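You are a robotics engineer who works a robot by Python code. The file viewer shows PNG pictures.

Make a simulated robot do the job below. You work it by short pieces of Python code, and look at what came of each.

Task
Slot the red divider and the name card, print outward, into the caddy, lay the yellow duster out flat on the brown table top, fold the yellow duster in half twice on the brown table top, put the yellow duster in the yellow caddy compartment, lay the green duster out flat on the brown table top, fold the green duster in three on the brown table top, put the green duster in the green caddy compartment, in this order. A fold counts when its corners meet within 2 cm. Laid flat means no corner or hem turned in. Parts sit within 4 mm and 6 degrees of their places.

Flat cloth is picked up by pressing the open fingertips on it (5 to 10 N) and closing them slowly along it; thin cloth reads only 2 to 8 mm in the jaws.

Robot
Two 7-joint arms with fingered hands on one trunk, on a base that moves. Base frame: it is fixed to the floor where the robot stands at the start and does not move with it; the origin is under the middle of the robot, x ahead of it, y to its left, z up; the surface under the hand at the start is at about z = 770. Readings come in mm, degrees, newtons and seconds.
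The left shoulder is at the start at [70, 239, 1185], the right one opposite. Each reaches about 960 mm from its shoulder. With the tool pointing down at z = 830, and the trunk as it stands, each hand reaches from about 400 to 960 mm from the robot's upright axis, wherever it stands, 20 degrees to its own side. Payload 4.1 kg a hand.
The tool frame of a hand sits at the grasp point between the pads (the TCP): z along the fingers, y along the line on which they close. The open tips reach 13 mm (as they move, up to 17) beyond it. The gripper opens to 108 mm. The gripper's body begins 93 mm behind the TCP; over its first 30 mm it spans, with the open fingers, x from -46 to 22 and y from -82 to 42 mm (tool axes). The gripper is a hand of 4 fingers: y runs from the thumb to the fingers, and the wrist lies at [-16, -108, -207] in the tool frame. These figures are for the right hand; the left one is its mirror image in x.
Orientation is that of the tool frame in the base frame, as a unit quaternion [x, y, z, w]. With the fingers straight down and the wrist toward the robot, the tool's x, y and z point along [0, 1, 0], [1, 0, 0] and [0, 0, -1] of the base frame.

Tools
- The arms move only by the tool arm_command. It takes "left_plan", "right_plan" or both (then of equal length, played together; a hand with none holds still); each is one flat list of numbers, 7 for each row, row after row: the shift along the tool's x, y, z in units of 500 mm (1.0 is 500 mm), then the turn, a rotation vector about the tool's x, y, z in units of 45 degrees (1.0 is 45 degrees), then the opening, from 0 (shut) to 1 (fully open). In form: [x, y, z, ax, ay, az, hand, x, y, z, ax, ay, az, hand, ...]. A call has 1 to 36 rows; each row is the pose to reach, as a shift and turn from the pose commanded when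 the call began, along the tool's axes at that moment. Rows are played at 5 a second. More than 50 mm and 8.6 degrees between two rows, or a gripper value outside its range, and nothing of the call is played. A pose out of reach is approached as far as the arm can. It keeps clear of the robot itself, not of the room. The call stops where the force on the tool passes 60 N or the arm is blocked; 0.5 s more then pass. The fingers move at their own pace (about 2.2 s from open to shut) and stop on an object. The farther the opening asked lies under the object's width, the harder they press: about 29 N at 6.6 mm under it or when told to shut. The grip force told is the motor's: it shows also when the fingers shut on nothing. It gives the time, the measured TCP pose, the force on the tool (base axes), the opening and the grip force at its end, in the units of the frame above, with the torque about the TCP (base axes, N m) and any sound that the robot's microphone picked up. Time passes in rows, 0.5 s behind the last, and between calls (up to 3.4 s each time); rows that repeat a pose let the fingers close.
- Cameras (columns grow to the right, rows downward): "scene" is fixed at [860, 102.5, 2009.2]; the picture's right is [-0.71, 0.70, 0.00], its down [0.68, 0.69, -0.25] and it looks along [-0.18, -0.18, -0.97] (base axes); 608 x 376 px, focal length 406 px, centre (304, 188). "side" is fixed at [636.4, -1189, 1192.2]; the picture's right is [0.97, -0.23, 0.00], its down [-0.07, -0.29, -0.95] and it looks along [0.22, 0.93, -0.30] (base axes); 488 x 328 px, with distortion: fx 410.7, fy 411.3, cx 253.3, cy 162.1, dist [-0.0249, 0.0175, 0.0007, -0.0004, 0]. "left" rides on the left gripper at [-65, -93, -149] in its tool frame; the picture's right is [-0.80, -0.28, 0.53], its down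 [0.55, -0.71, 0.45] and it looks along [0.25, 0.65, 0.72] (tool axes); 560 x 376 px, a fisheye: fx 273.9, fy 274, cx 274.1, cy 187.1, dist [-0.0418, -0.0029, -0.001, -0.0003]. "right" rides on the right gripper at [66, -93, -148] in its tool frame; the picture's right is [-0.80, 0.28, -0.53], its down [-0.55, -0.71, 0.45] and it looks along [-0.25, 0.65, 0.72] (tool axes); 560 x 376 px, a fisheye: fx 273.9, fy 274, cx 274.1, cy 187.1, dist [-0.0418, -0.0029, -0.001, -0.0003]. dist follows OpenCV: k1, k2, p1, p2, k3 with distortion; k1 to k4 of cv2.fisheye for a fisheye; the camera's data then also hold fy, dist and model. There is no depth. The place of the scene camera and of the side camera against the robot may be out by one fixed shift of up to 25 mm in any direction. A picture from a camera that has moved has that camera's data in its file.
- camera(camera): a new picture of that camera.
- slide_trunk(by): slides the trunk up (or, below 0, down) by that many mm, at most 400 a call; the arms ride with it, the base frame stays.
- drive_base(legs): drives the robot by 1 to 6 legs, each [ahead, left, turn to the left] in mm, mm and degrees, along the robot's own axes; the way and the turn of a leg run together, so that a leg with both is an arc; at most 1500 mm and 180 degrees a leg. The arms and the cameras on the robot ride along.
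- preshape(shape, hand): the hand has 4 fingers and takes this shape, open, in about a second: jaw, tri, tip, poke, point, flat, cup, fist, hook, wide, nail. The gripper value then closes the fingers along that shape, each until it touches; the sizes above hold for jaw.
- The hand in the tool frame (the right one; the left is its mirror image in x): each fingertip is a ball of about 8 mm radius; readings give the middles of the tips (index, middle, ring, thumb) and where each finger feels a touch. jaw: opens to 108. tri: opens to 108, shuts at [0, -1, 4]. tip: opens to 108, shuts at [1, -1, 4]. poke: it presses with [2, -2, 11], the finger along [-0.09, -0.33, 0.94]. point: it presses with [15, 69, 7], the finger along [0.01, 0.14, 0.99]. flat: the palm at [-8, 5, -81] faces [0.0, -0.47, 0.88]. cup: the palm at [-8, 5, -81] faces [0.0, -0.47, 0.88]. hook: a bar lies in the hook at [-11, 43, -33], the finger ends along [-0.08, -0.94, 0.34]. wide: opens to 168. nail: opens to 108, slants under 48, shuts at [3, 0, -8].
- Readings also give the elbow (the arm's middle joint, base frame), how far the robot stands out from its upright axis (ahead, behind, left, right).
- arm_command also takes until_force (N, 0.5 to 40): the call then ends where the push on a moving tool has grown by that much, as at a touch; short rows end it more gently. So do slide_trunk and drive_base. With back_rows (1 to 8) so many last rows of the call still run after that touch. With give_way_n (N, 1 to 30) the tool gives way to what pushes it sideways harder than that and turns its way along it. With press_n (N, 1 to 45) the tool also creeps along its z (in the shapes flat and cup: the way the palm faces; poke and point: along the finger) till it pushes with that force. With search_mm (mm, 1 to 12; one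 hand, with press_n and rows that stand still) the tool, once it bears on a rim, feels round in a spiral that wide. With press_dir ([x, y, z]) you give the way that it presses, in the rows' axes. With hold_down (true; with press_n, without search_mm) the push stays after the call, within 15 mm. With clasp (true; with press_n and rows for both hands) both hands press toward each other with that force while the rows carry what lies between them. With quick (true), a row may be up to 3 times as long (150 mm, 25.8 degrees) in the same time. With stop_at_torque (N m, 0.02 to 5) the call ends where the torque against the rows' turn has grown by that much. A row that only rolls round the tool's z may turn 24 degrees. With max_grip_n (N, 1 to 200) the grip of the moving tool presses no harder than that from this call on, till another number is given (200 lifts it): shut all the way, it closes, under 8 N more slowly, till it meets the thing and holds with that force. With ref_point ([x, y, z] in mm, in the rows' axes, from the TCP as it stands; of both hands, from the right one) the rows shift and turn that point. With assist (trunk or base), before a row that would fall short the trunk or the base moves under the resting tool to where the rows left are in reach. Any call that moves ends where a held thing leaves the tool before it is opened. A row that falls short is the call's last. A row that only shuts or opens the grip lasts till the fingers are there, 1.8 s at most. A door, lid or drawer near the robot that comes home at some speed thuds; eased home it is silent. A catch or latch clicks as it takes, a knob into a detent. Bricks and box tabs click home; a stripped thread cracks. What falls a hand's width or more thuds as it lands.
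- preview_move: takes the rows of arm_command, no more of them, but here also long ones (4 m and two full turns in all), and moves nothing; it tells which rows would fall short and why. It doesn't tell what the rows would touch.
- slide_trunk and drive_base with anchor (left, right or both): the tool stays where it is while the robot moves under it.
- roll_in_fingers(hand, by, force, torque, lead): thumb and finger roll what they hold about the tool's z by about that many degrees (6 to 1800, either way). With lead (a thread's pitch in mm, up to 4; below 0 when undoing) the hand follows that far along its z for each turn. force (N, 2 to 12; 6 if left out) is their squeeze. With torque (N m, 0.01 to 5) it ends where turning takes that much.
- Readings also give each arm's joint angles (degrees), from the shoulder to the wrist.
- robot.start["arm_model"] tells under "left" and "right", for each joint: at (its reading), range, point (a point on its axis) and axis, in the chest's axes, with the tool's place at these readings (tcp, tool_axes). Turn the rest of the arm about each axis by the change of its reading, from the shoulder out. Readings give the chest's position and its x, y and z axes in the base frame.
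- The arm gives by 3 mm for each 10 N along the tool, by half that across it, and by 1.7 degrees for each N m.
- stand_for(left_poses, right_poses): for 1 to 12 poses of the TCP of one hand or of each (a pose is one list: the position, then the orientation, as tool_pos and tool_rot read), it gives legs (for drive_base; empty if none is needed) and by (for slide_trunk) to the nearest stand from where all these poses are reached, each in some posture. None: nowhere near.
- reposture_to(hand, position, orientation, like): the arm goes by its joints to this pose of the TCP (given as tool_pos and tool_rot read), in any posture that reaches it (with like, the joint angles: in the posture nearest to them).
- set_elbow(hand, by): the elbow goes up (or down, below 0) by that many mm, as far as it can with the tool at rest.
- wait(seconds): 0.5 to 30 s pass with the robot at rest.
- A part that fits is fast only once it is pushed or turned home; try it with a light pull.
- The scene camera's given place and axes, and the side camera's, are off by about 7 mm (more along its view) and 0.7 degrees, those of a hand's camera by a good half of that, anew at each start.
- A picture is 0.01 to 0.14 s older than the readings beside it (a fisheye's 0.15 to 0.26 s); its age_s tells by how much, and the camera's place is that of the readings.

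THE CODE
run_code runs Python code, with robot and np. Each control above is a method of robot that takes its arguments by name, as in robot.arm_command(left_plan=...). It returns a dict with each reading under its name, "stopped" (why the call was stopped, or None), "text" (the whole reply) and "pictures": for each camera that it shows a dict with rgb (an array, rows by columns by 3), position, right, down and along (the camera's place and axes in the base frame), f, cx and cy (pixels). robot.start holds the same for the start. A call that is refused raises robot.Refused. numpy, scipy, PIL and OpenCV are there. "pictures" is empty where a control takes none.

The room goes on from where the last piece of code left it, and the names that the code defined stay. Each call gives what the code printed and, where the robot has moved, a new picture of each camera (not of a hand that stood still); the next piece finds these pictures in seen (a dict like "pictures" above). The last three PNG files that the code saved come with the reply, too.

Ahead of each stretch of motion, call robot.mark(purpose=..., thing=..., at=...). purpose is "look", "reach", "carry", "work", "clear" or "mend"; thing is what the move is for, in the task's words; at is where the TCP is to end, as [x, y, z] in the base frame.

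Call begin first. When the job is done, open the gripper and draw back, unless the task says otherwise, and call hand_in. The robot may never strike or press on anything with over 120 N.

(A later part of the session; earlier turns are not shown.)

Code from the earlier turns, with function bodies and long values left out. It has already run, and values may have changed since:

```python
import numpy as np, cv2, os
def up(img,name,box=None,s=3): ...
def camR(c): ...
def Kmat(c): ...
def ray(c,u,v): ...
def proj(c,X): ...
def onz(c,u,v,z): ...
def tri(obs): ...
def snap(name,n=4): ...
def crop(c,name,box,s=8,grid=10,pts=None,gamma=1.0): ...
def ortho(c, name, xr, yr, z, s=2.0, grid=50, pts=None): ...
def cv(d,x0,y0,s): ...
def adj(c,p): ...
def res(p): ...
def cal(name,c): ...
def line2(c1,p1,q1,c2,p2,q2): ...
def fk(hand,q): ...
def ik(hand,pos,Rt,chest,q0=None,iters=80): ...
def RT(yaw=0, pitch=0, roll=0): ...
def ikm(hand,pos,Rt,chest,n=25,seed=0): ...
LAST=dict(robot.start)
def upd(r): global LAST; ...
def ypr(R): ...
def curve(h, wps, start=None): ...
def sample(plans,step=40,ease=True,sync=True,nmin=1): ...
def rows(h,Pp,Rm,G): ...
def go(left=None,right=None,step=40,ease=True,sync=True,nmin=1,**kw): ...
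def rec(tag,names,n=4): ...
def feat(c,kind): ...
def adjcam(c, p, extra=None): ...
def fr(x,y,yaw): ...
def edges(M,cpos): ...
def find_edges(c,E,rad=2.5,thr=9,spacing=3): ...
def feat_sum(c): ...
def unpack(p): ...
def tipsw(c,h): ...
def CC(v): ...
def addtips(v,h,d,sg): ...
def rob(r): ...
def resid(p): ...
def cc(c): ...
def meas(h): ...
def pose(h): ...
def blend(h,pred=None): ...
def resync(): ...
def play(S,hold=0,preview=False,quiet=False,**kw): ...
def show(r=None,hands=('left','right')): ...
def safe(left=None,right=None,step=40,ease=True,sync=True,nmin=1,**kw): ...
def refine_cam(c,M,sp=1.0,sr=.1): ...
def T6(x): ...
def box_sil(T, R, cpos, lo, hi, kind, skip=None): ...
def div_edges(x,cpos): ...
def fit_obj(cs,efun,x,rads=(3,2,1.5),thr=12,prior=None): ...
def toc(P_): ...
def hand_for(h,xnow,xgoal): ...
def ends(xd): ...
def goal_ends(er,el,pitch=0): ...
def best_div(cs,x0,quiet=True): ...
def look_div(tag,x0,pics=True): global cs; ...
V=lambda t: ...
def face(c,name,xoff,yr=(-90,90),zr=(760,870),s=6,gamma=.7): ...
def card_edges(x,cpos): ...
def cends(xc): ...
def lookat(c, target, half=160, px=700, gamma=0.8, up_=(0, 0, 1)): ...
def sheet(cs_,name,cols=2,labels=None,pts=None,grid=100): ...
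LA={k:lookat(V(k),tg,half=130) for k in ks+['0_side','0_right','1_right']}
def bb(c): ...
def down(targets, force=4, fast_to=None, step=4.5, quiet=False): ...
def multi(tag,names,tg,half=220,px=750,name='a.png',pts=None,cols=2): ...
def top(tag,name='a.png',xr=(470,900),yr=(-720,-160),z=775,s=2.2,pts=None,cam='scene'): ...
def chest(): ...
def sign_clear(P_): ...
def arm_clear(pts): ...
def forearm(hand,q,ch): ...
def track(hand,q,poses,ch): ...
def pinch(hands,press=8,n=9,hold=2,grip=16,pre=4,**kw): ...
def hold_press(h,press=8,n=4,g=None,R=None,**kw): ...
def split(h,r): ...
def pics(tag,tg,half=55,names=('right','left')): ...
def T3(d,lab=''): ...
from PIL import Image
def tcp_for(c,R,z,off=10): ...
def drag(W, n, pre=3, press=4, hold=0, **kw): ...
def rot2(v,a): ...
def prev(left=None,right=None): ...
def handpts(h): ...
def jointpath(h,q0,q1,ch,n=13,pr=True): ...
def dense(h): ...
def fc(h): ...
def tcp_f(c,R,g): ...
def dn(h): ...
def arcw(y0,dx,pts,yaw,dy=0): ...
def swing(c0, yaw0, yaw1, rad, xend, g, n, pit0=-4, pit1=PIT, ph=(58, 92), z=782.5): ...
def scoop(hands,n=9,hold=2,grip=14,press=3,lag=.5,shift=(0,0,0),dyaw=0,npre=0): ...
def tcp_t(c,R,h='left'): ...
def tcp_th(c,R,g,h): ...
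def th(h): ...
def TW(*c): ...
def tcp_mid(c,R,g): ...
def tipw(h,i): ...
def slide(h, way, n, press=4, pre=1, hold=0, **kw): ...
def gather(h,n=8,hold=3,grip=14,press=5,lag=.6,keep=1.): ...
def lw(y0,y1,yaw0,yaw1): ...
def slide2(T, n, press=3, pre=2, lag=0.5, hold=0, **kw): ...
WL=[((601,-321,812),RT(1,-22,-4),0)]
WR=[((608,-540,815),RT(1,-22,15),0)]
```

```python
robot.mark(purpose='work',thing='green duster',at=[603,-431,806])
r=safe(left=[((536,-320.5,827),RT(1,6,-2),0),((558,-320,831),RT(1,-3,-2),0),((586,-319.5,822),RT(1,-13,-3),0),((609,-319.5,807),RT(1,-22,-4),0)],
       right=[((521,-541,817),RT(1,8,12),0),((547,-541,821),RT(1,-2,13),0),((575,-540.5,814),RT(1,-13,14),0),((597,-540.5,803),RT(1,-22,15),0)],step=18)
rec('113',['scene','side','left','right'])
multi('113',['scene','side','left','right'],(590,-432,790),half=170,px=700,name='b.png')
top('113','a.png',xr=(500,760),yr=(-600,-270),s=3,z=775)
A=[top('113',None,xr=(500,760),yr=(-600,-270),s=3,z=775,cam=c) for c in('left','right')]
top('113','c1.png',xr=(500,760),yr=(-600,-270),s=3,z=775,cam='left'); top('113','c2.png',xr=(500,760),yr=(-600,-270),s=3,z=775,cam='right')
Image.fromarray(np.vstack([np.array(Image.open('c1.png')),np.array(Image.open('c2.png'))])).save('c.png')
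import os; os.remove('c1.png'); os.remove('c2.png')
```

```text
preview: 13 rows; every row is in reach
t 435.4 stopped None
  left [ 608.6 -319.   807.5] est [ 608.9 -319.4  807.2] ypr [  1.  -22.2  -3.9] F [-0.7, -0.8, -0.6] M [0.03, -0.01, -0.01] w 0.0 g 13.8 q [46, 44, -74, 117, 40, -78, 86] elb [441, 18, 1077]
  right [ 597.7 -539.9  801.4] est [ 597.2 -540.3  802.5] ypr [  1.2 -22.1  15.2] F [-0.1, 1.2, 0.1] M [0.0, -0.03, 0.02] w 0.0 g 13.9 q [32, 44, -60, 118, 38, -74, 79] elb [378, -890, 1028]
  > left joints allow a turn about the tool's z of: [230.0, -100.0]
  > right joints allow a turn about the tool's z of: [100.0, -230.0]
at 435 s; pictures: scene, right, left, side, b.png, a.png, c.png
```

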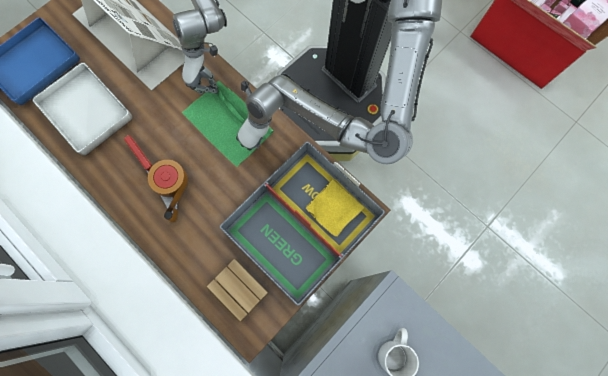

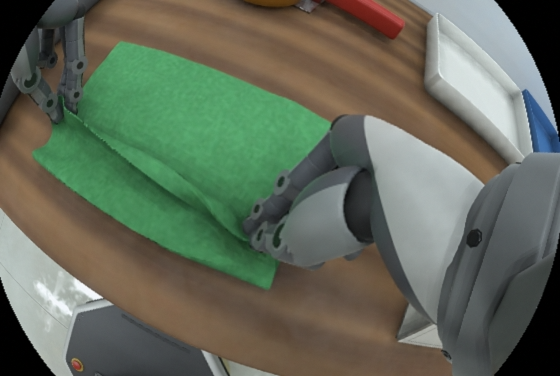

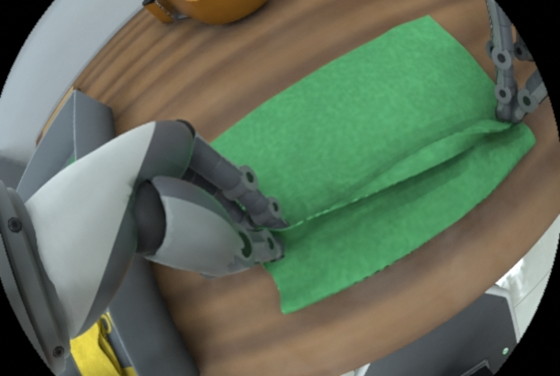

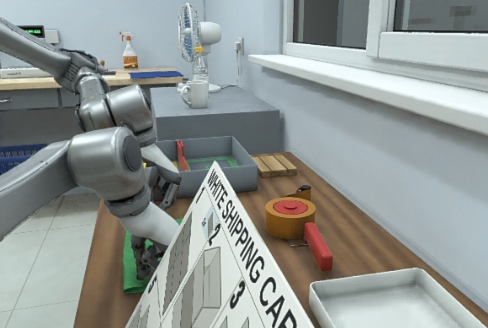

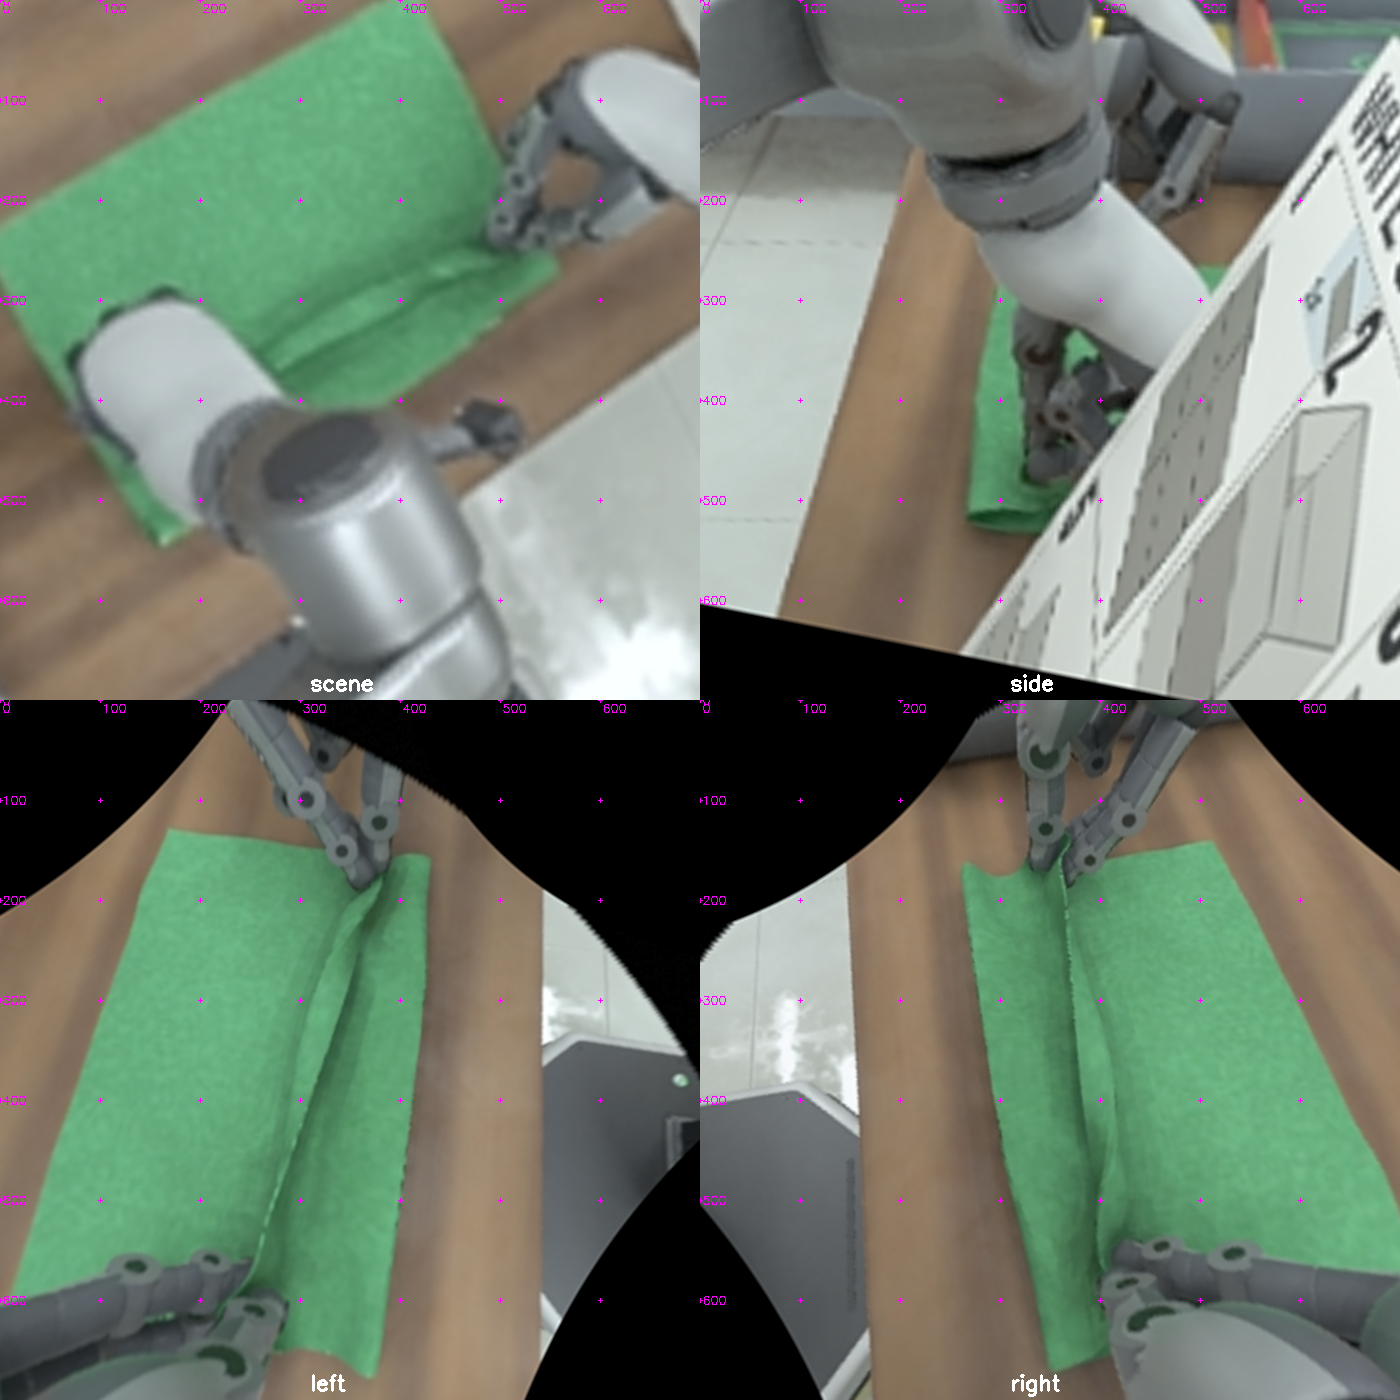

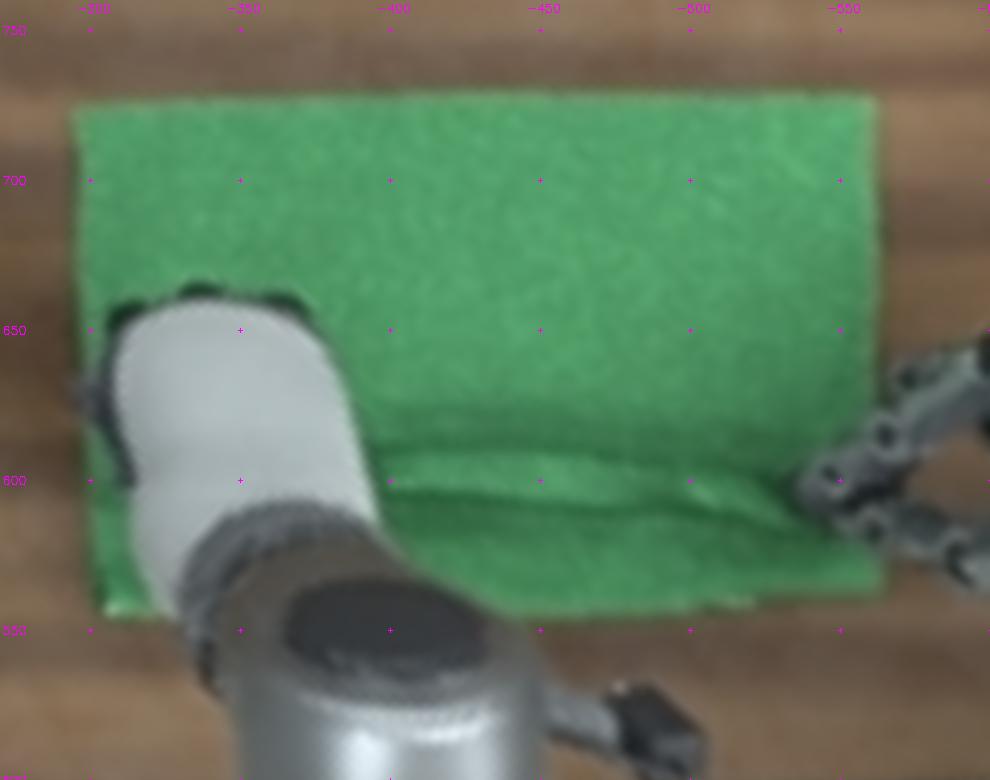

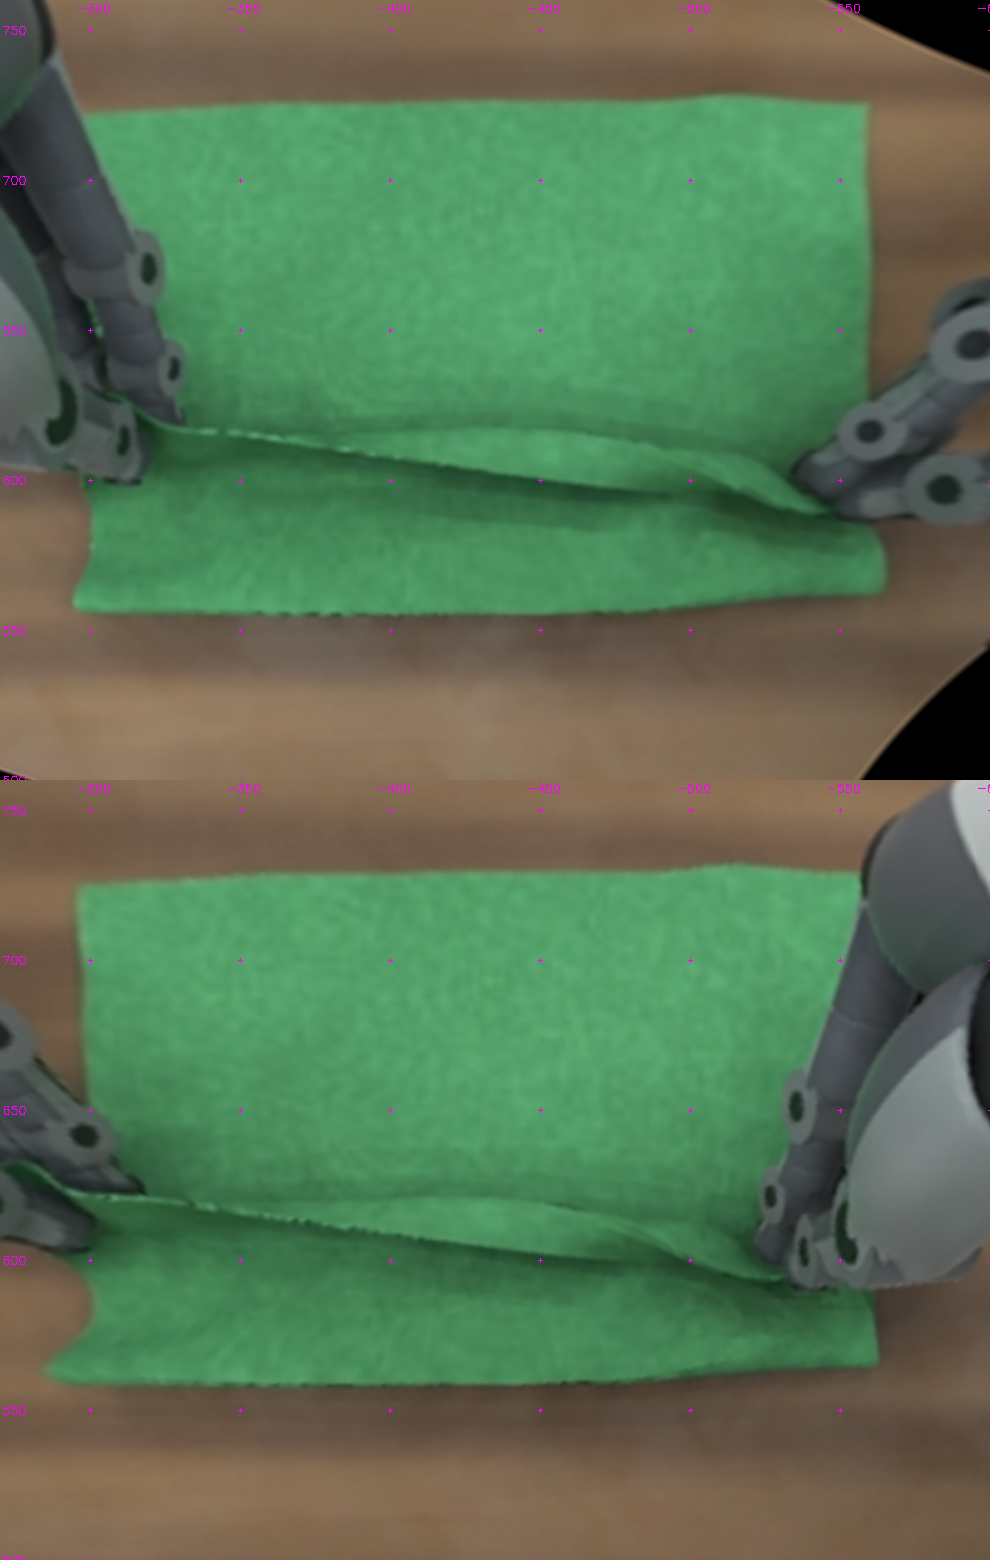

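```python
multi('113',['side','left','right'],(575,-560,782),half=40,px=640,name='a.png',cols=3)
multi('113',['scene','left','right'],(575,-305,785),half=45,px=640,name='b.png',cols=3)
LA['111_side']=lookat(V('111_side'),(575,-560,782),half=40,px=640); LA['110_side']=lookat(V('110_side'),(575,-560,782),half=40,px=640)
sheet([LA['110_side'],LA['111_side']],'c.png',pts=[(560,-563,772),(580,-563,772),(560,-563,792)])
```

```text
at 435 s; pictures: a.png, b.png, c.png
```

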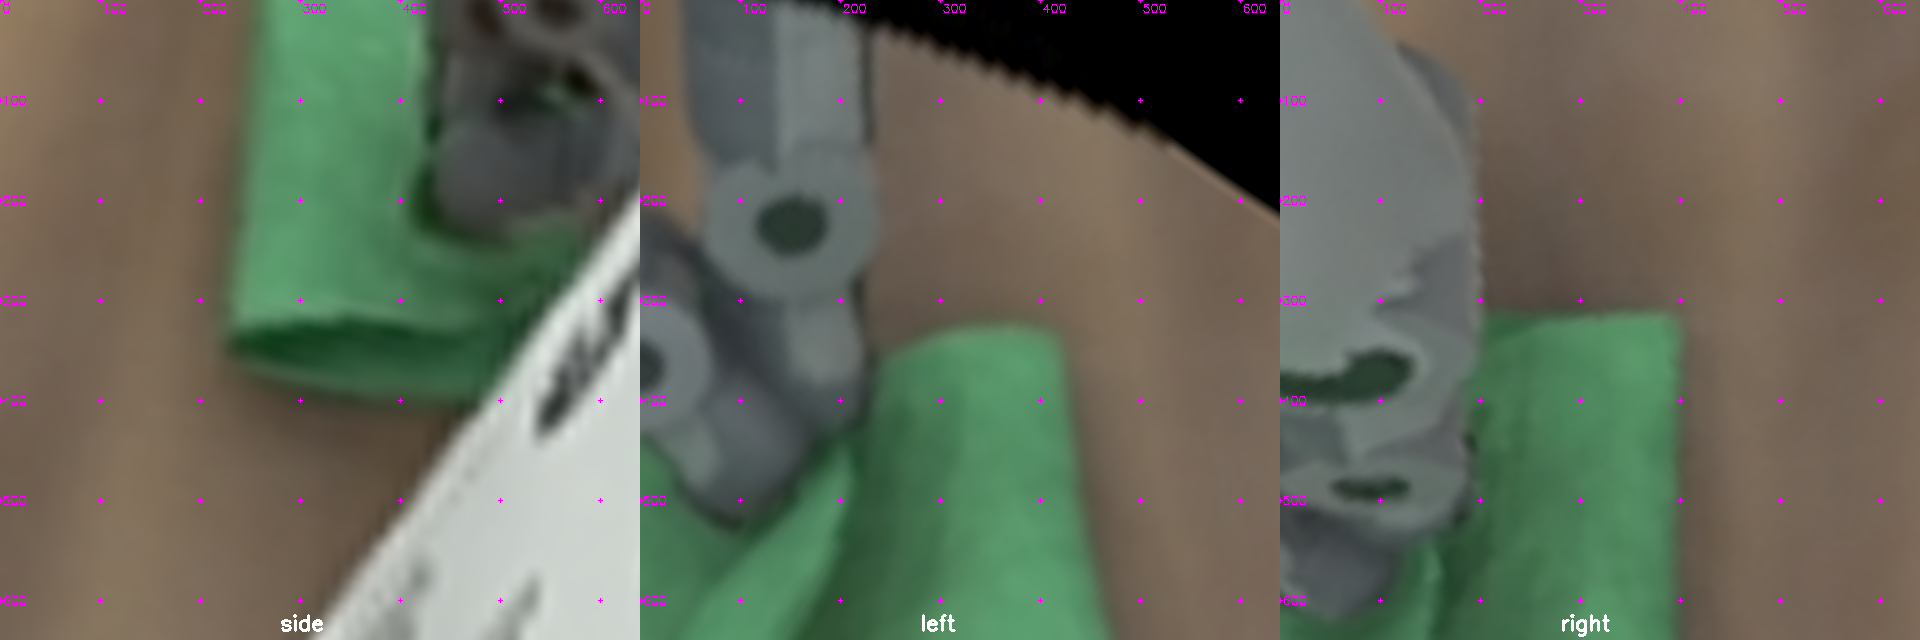

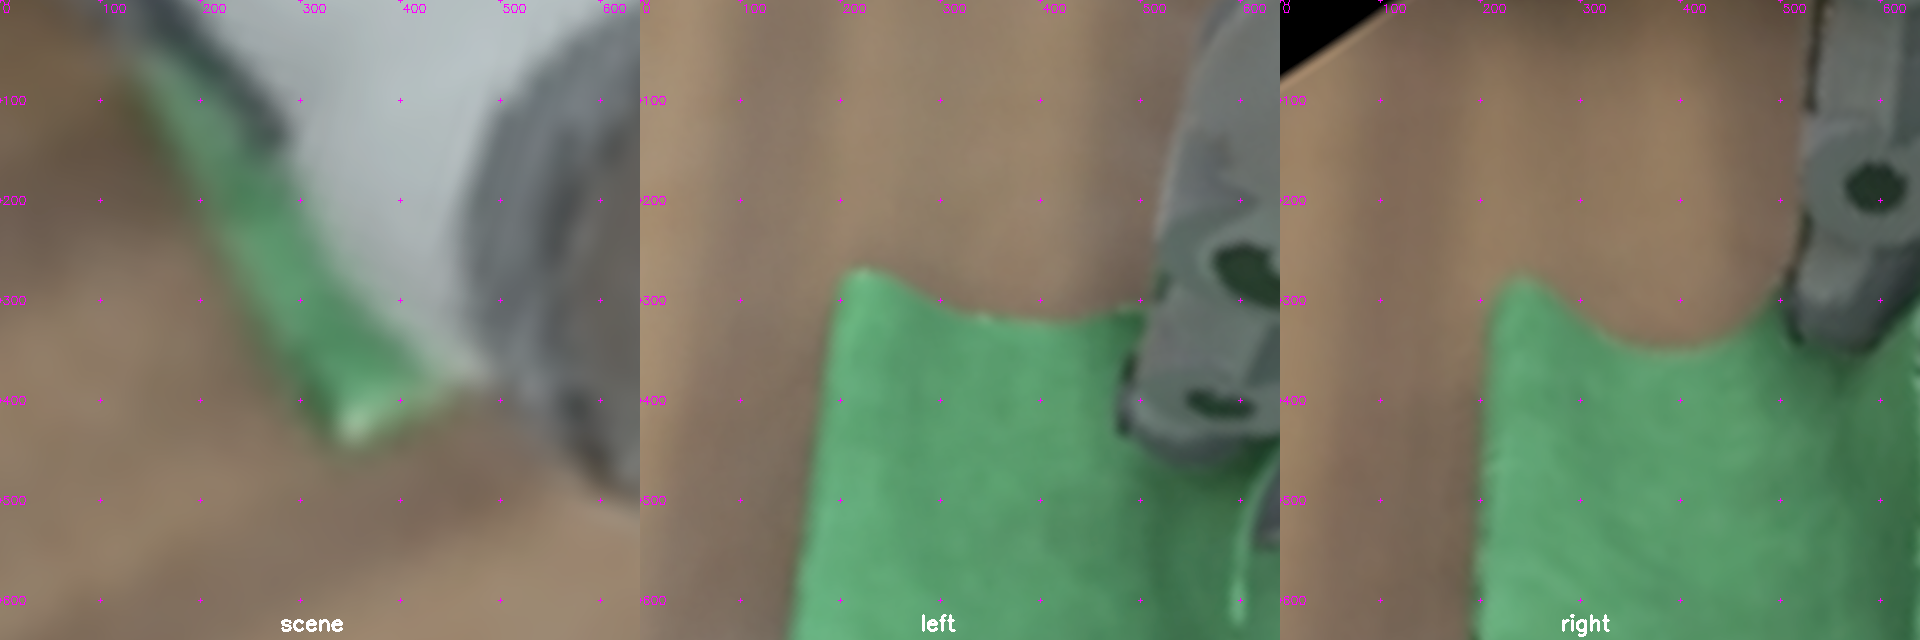

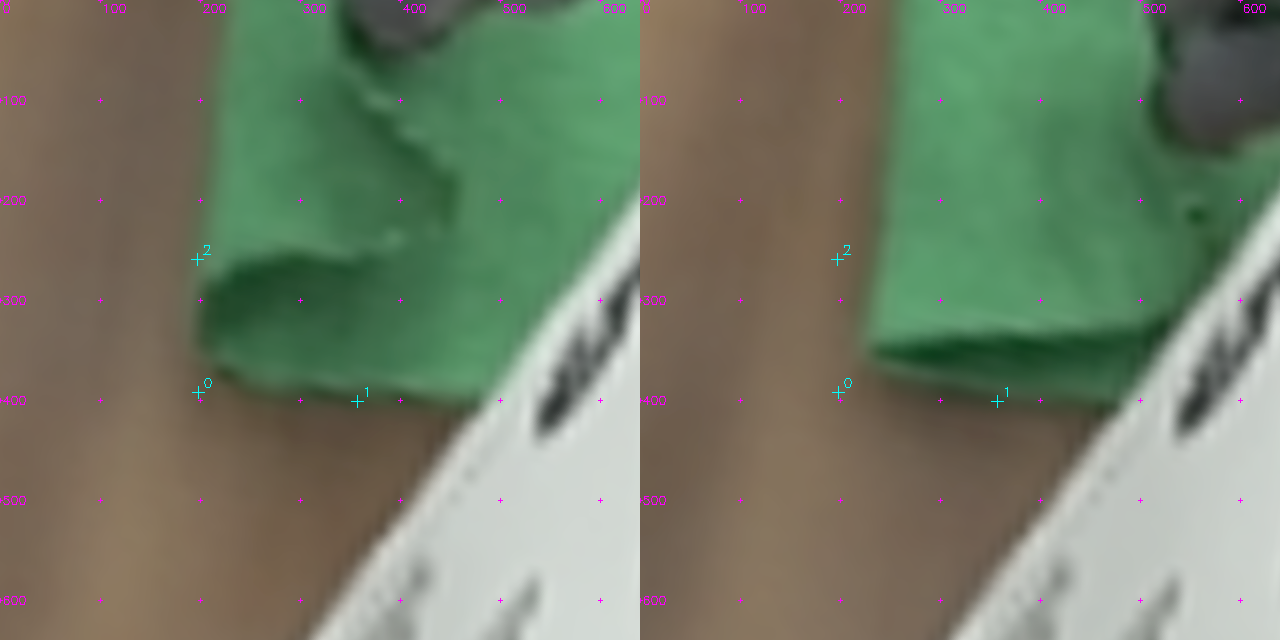

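```python
robot.mark(purpose='mend',thing='green duster',at=[522,-430,812])
r=safe(left=[((585,-320,818),RT(1,-16,-3),0),((560,-320,824),RT(1,-10,-3),0),((538,-320,820),RT(1,-6,-3),0)],
       right=[((566,-539.5,818),RT(1,-17,15),0),((532,-538.5,816),RT(1,-13,15),0),((503,-537.5,800),RT(1,-12,15),0)],step=20)
rec('114',['scene','side','left','right'])
multi('114',['scene','side','left','right'],(550,-432,790),half=170,px=700,name='b.png')
multi('114',['side'],(540,-555,790),half=70,px=700,name='a.png',cols=1,pts=[(546,-563,772),(563,-563,772),(530,-563,772)])
```

```text
preview: 7 rows; every row is in reach
t 437.3 stopped None
  left [ 536.6 -321.3  818.9] est [ 537.6 -320.4  819.7] ypr [ 0.9 -6.1 -3.3] F [0.5, -0.6, 0.7] M [0.02, -0.01, 0.0] w 0.0 g 13.5 q [37, 46, -82, 132, 10, -87, 97] elb [392, 39, 1045]
  right [ 504.2 -539.3  800.3] est [ 503.4 -538.   800.1] ypr [  0.9 -12.1  15.1] F [0.4, 0.5, 0.2] M [0.02, -0.01, 0.02] w 0.0 g 14.1 q [19, 46, -66, 133, 12, -76, 86] elb [298, -915, 996]
  > left joints allow a turn about the tool's z of: [360.0, -60.0]
  > right joints allow a turn about the tool's z of: [80.0, -350.0]
at 437 s; pictures: scene, right, left, side, b.png, a.png
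```

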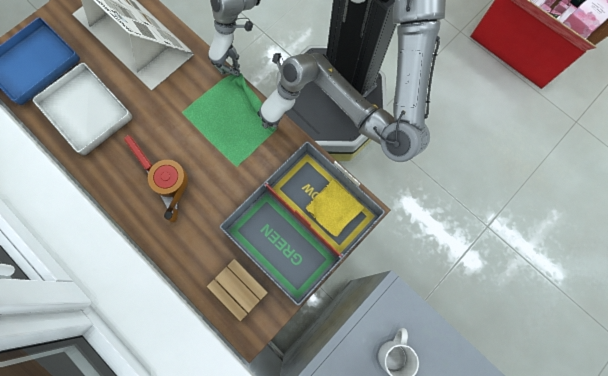

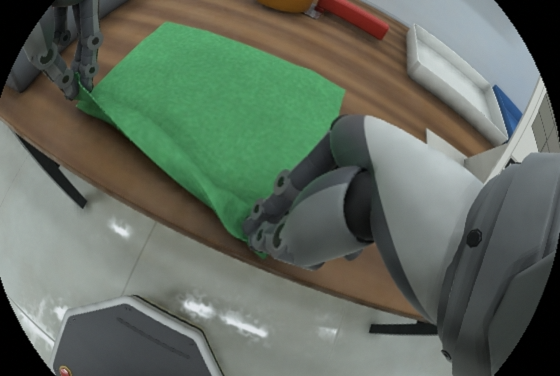

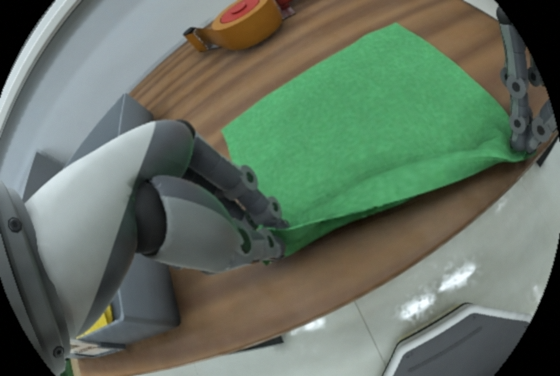

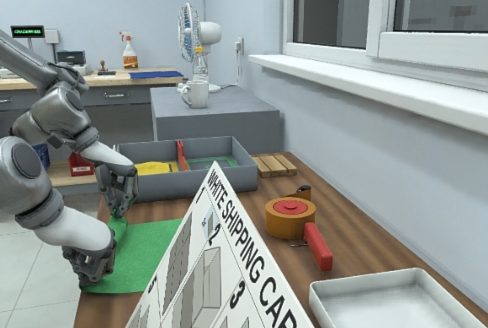

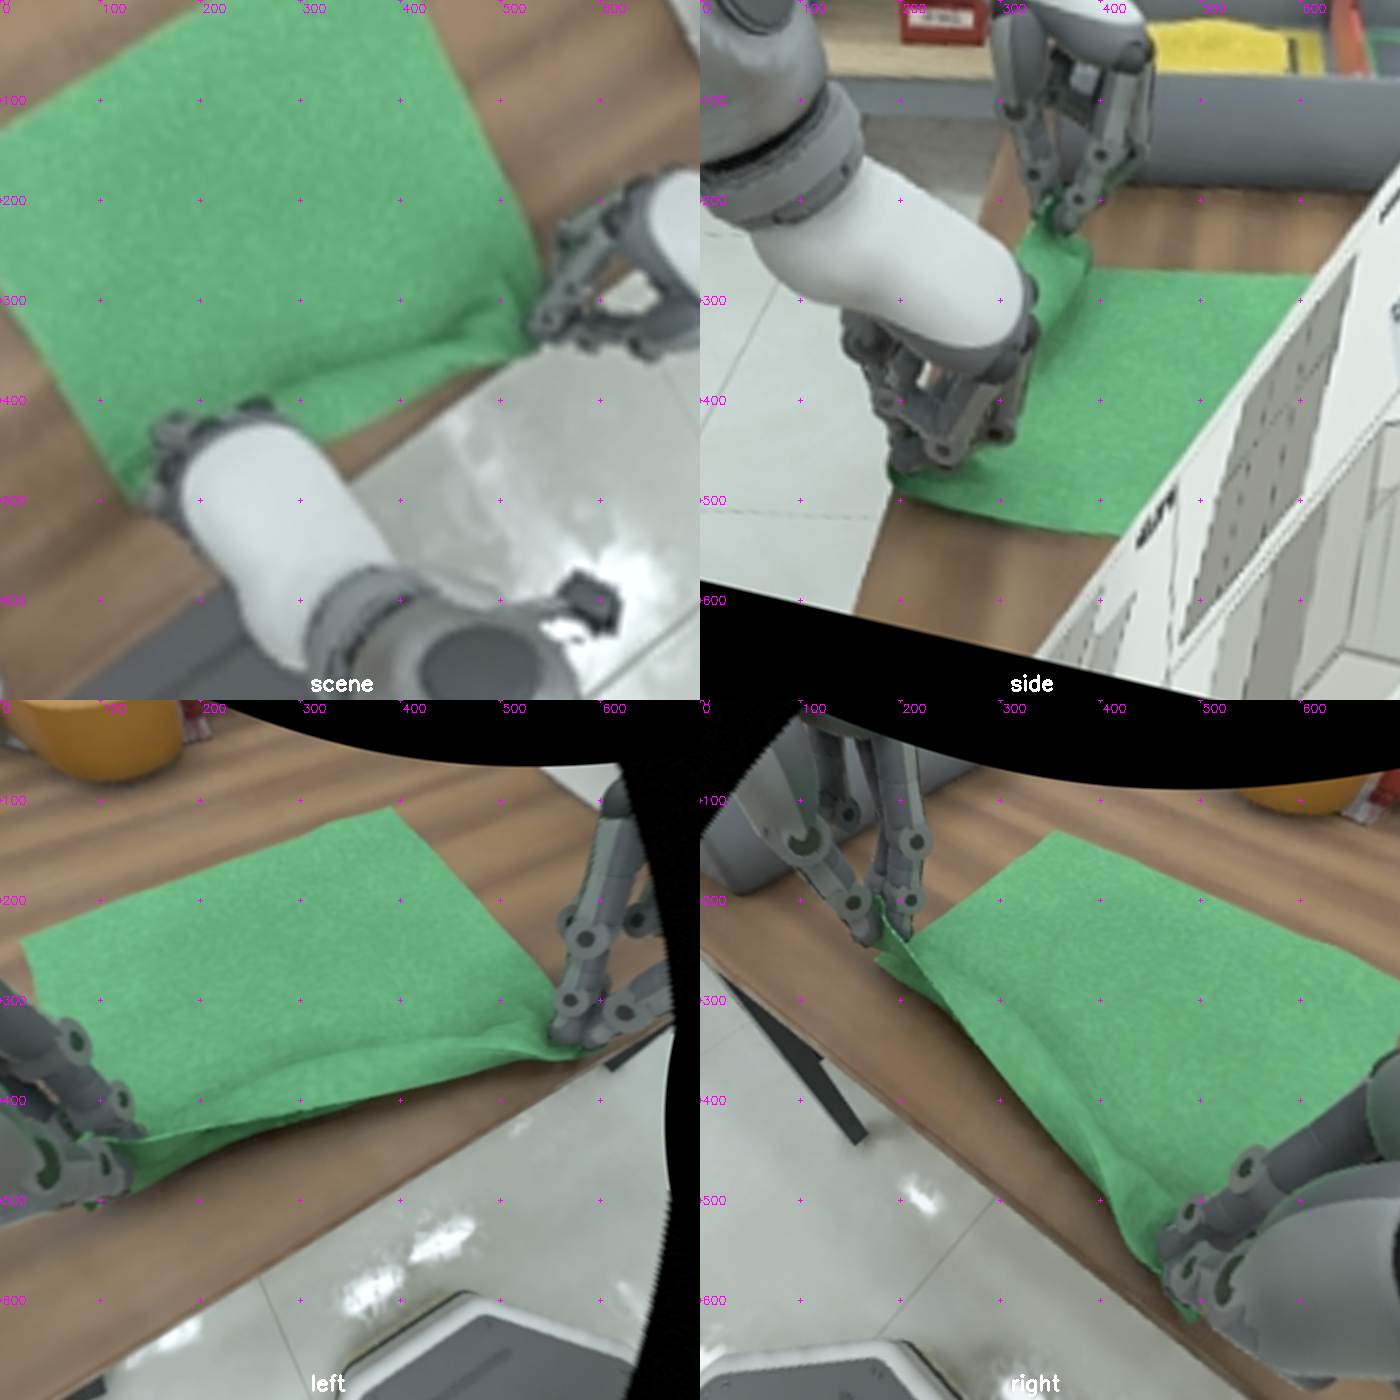

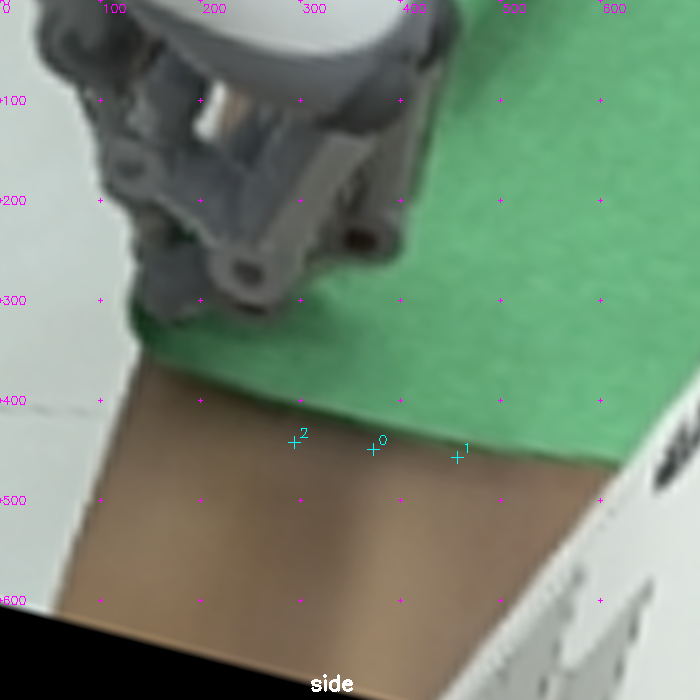

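```python
robot.mark(purpose='work',thing='green duster',at=[580,-430,803])
r=safe(left=[((552,-320,820),RT(1,-12,-3),0),((572,-319.5,815),RT(1,-19,-3),0),((590,-319.5,806),RT(1,-24,-3),0)],
       right=[((523,-538.5,797),RT(1,-18,15),0),((547,-539,798),RT(1,-23,15),0),((571,-539.5,799),RT(1,-25,15),0)],step=12)
rec('115',['scene','side','left','right'])
multi('115',['scene','side','left','right'],(570,-432,790),half=170,px=700,name='b.png')
multi('115',['side'],(560,-555,790),half=60,px=700,name='a.png',cols=1,pts=[(546,-563,772),(563,-563,772),(530,-563,772)])
def top2(tag,name,xr,yr,s,z,cams=('left','right')):
    ims=[]
    for c in cams:
        top(tag,'tmp_.png',xr=xr,yr=yr,s=s,z=z,cam=c); ims.append(np.array(Image.open('tmp_.png')))
    os.remove('tmp_.png'); Image.fromarray(np.vstack(ims)).save(name)
top2('115','c.png',(510,740),(-600,-270),2.6,775,('scene','left','right'))
```

```text
preview: 10 rows; every row is in reach
t 439.9 stopped None
  left [ 591.  -318.8  804.6] est [ 590.3 -319.3  805.6] ypr [  1.4 -24.1  -2.9] F [0.5, -1.1, 0.1] M [0.01, 0.0, 0.0] w 0.0 g 14.2 q [46, 44, -75, 118, 41, -80, 87] elb [441, 22, 1078]
  right [ 570.1 -539.1  800.1] est [ 570.7 -539.4  799.3] ypr [  1.1 -24.9  14.9] F [-0.4, 0.3, -0.1] M [0.01, 0.0, -0.01] w 0.0 g 13.8 q [31, 44, -61, 121, 39, -76, 81] elb [372, -898, 1026]
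  > left joints allow a turn about the tool's z of: [240.0, -90.0]
  > right joints allow a turn about the tool's z of: [100.0, -230.0]
at 440 s; pictures: scene, right, left, side, b.png, a.png, c.png
```

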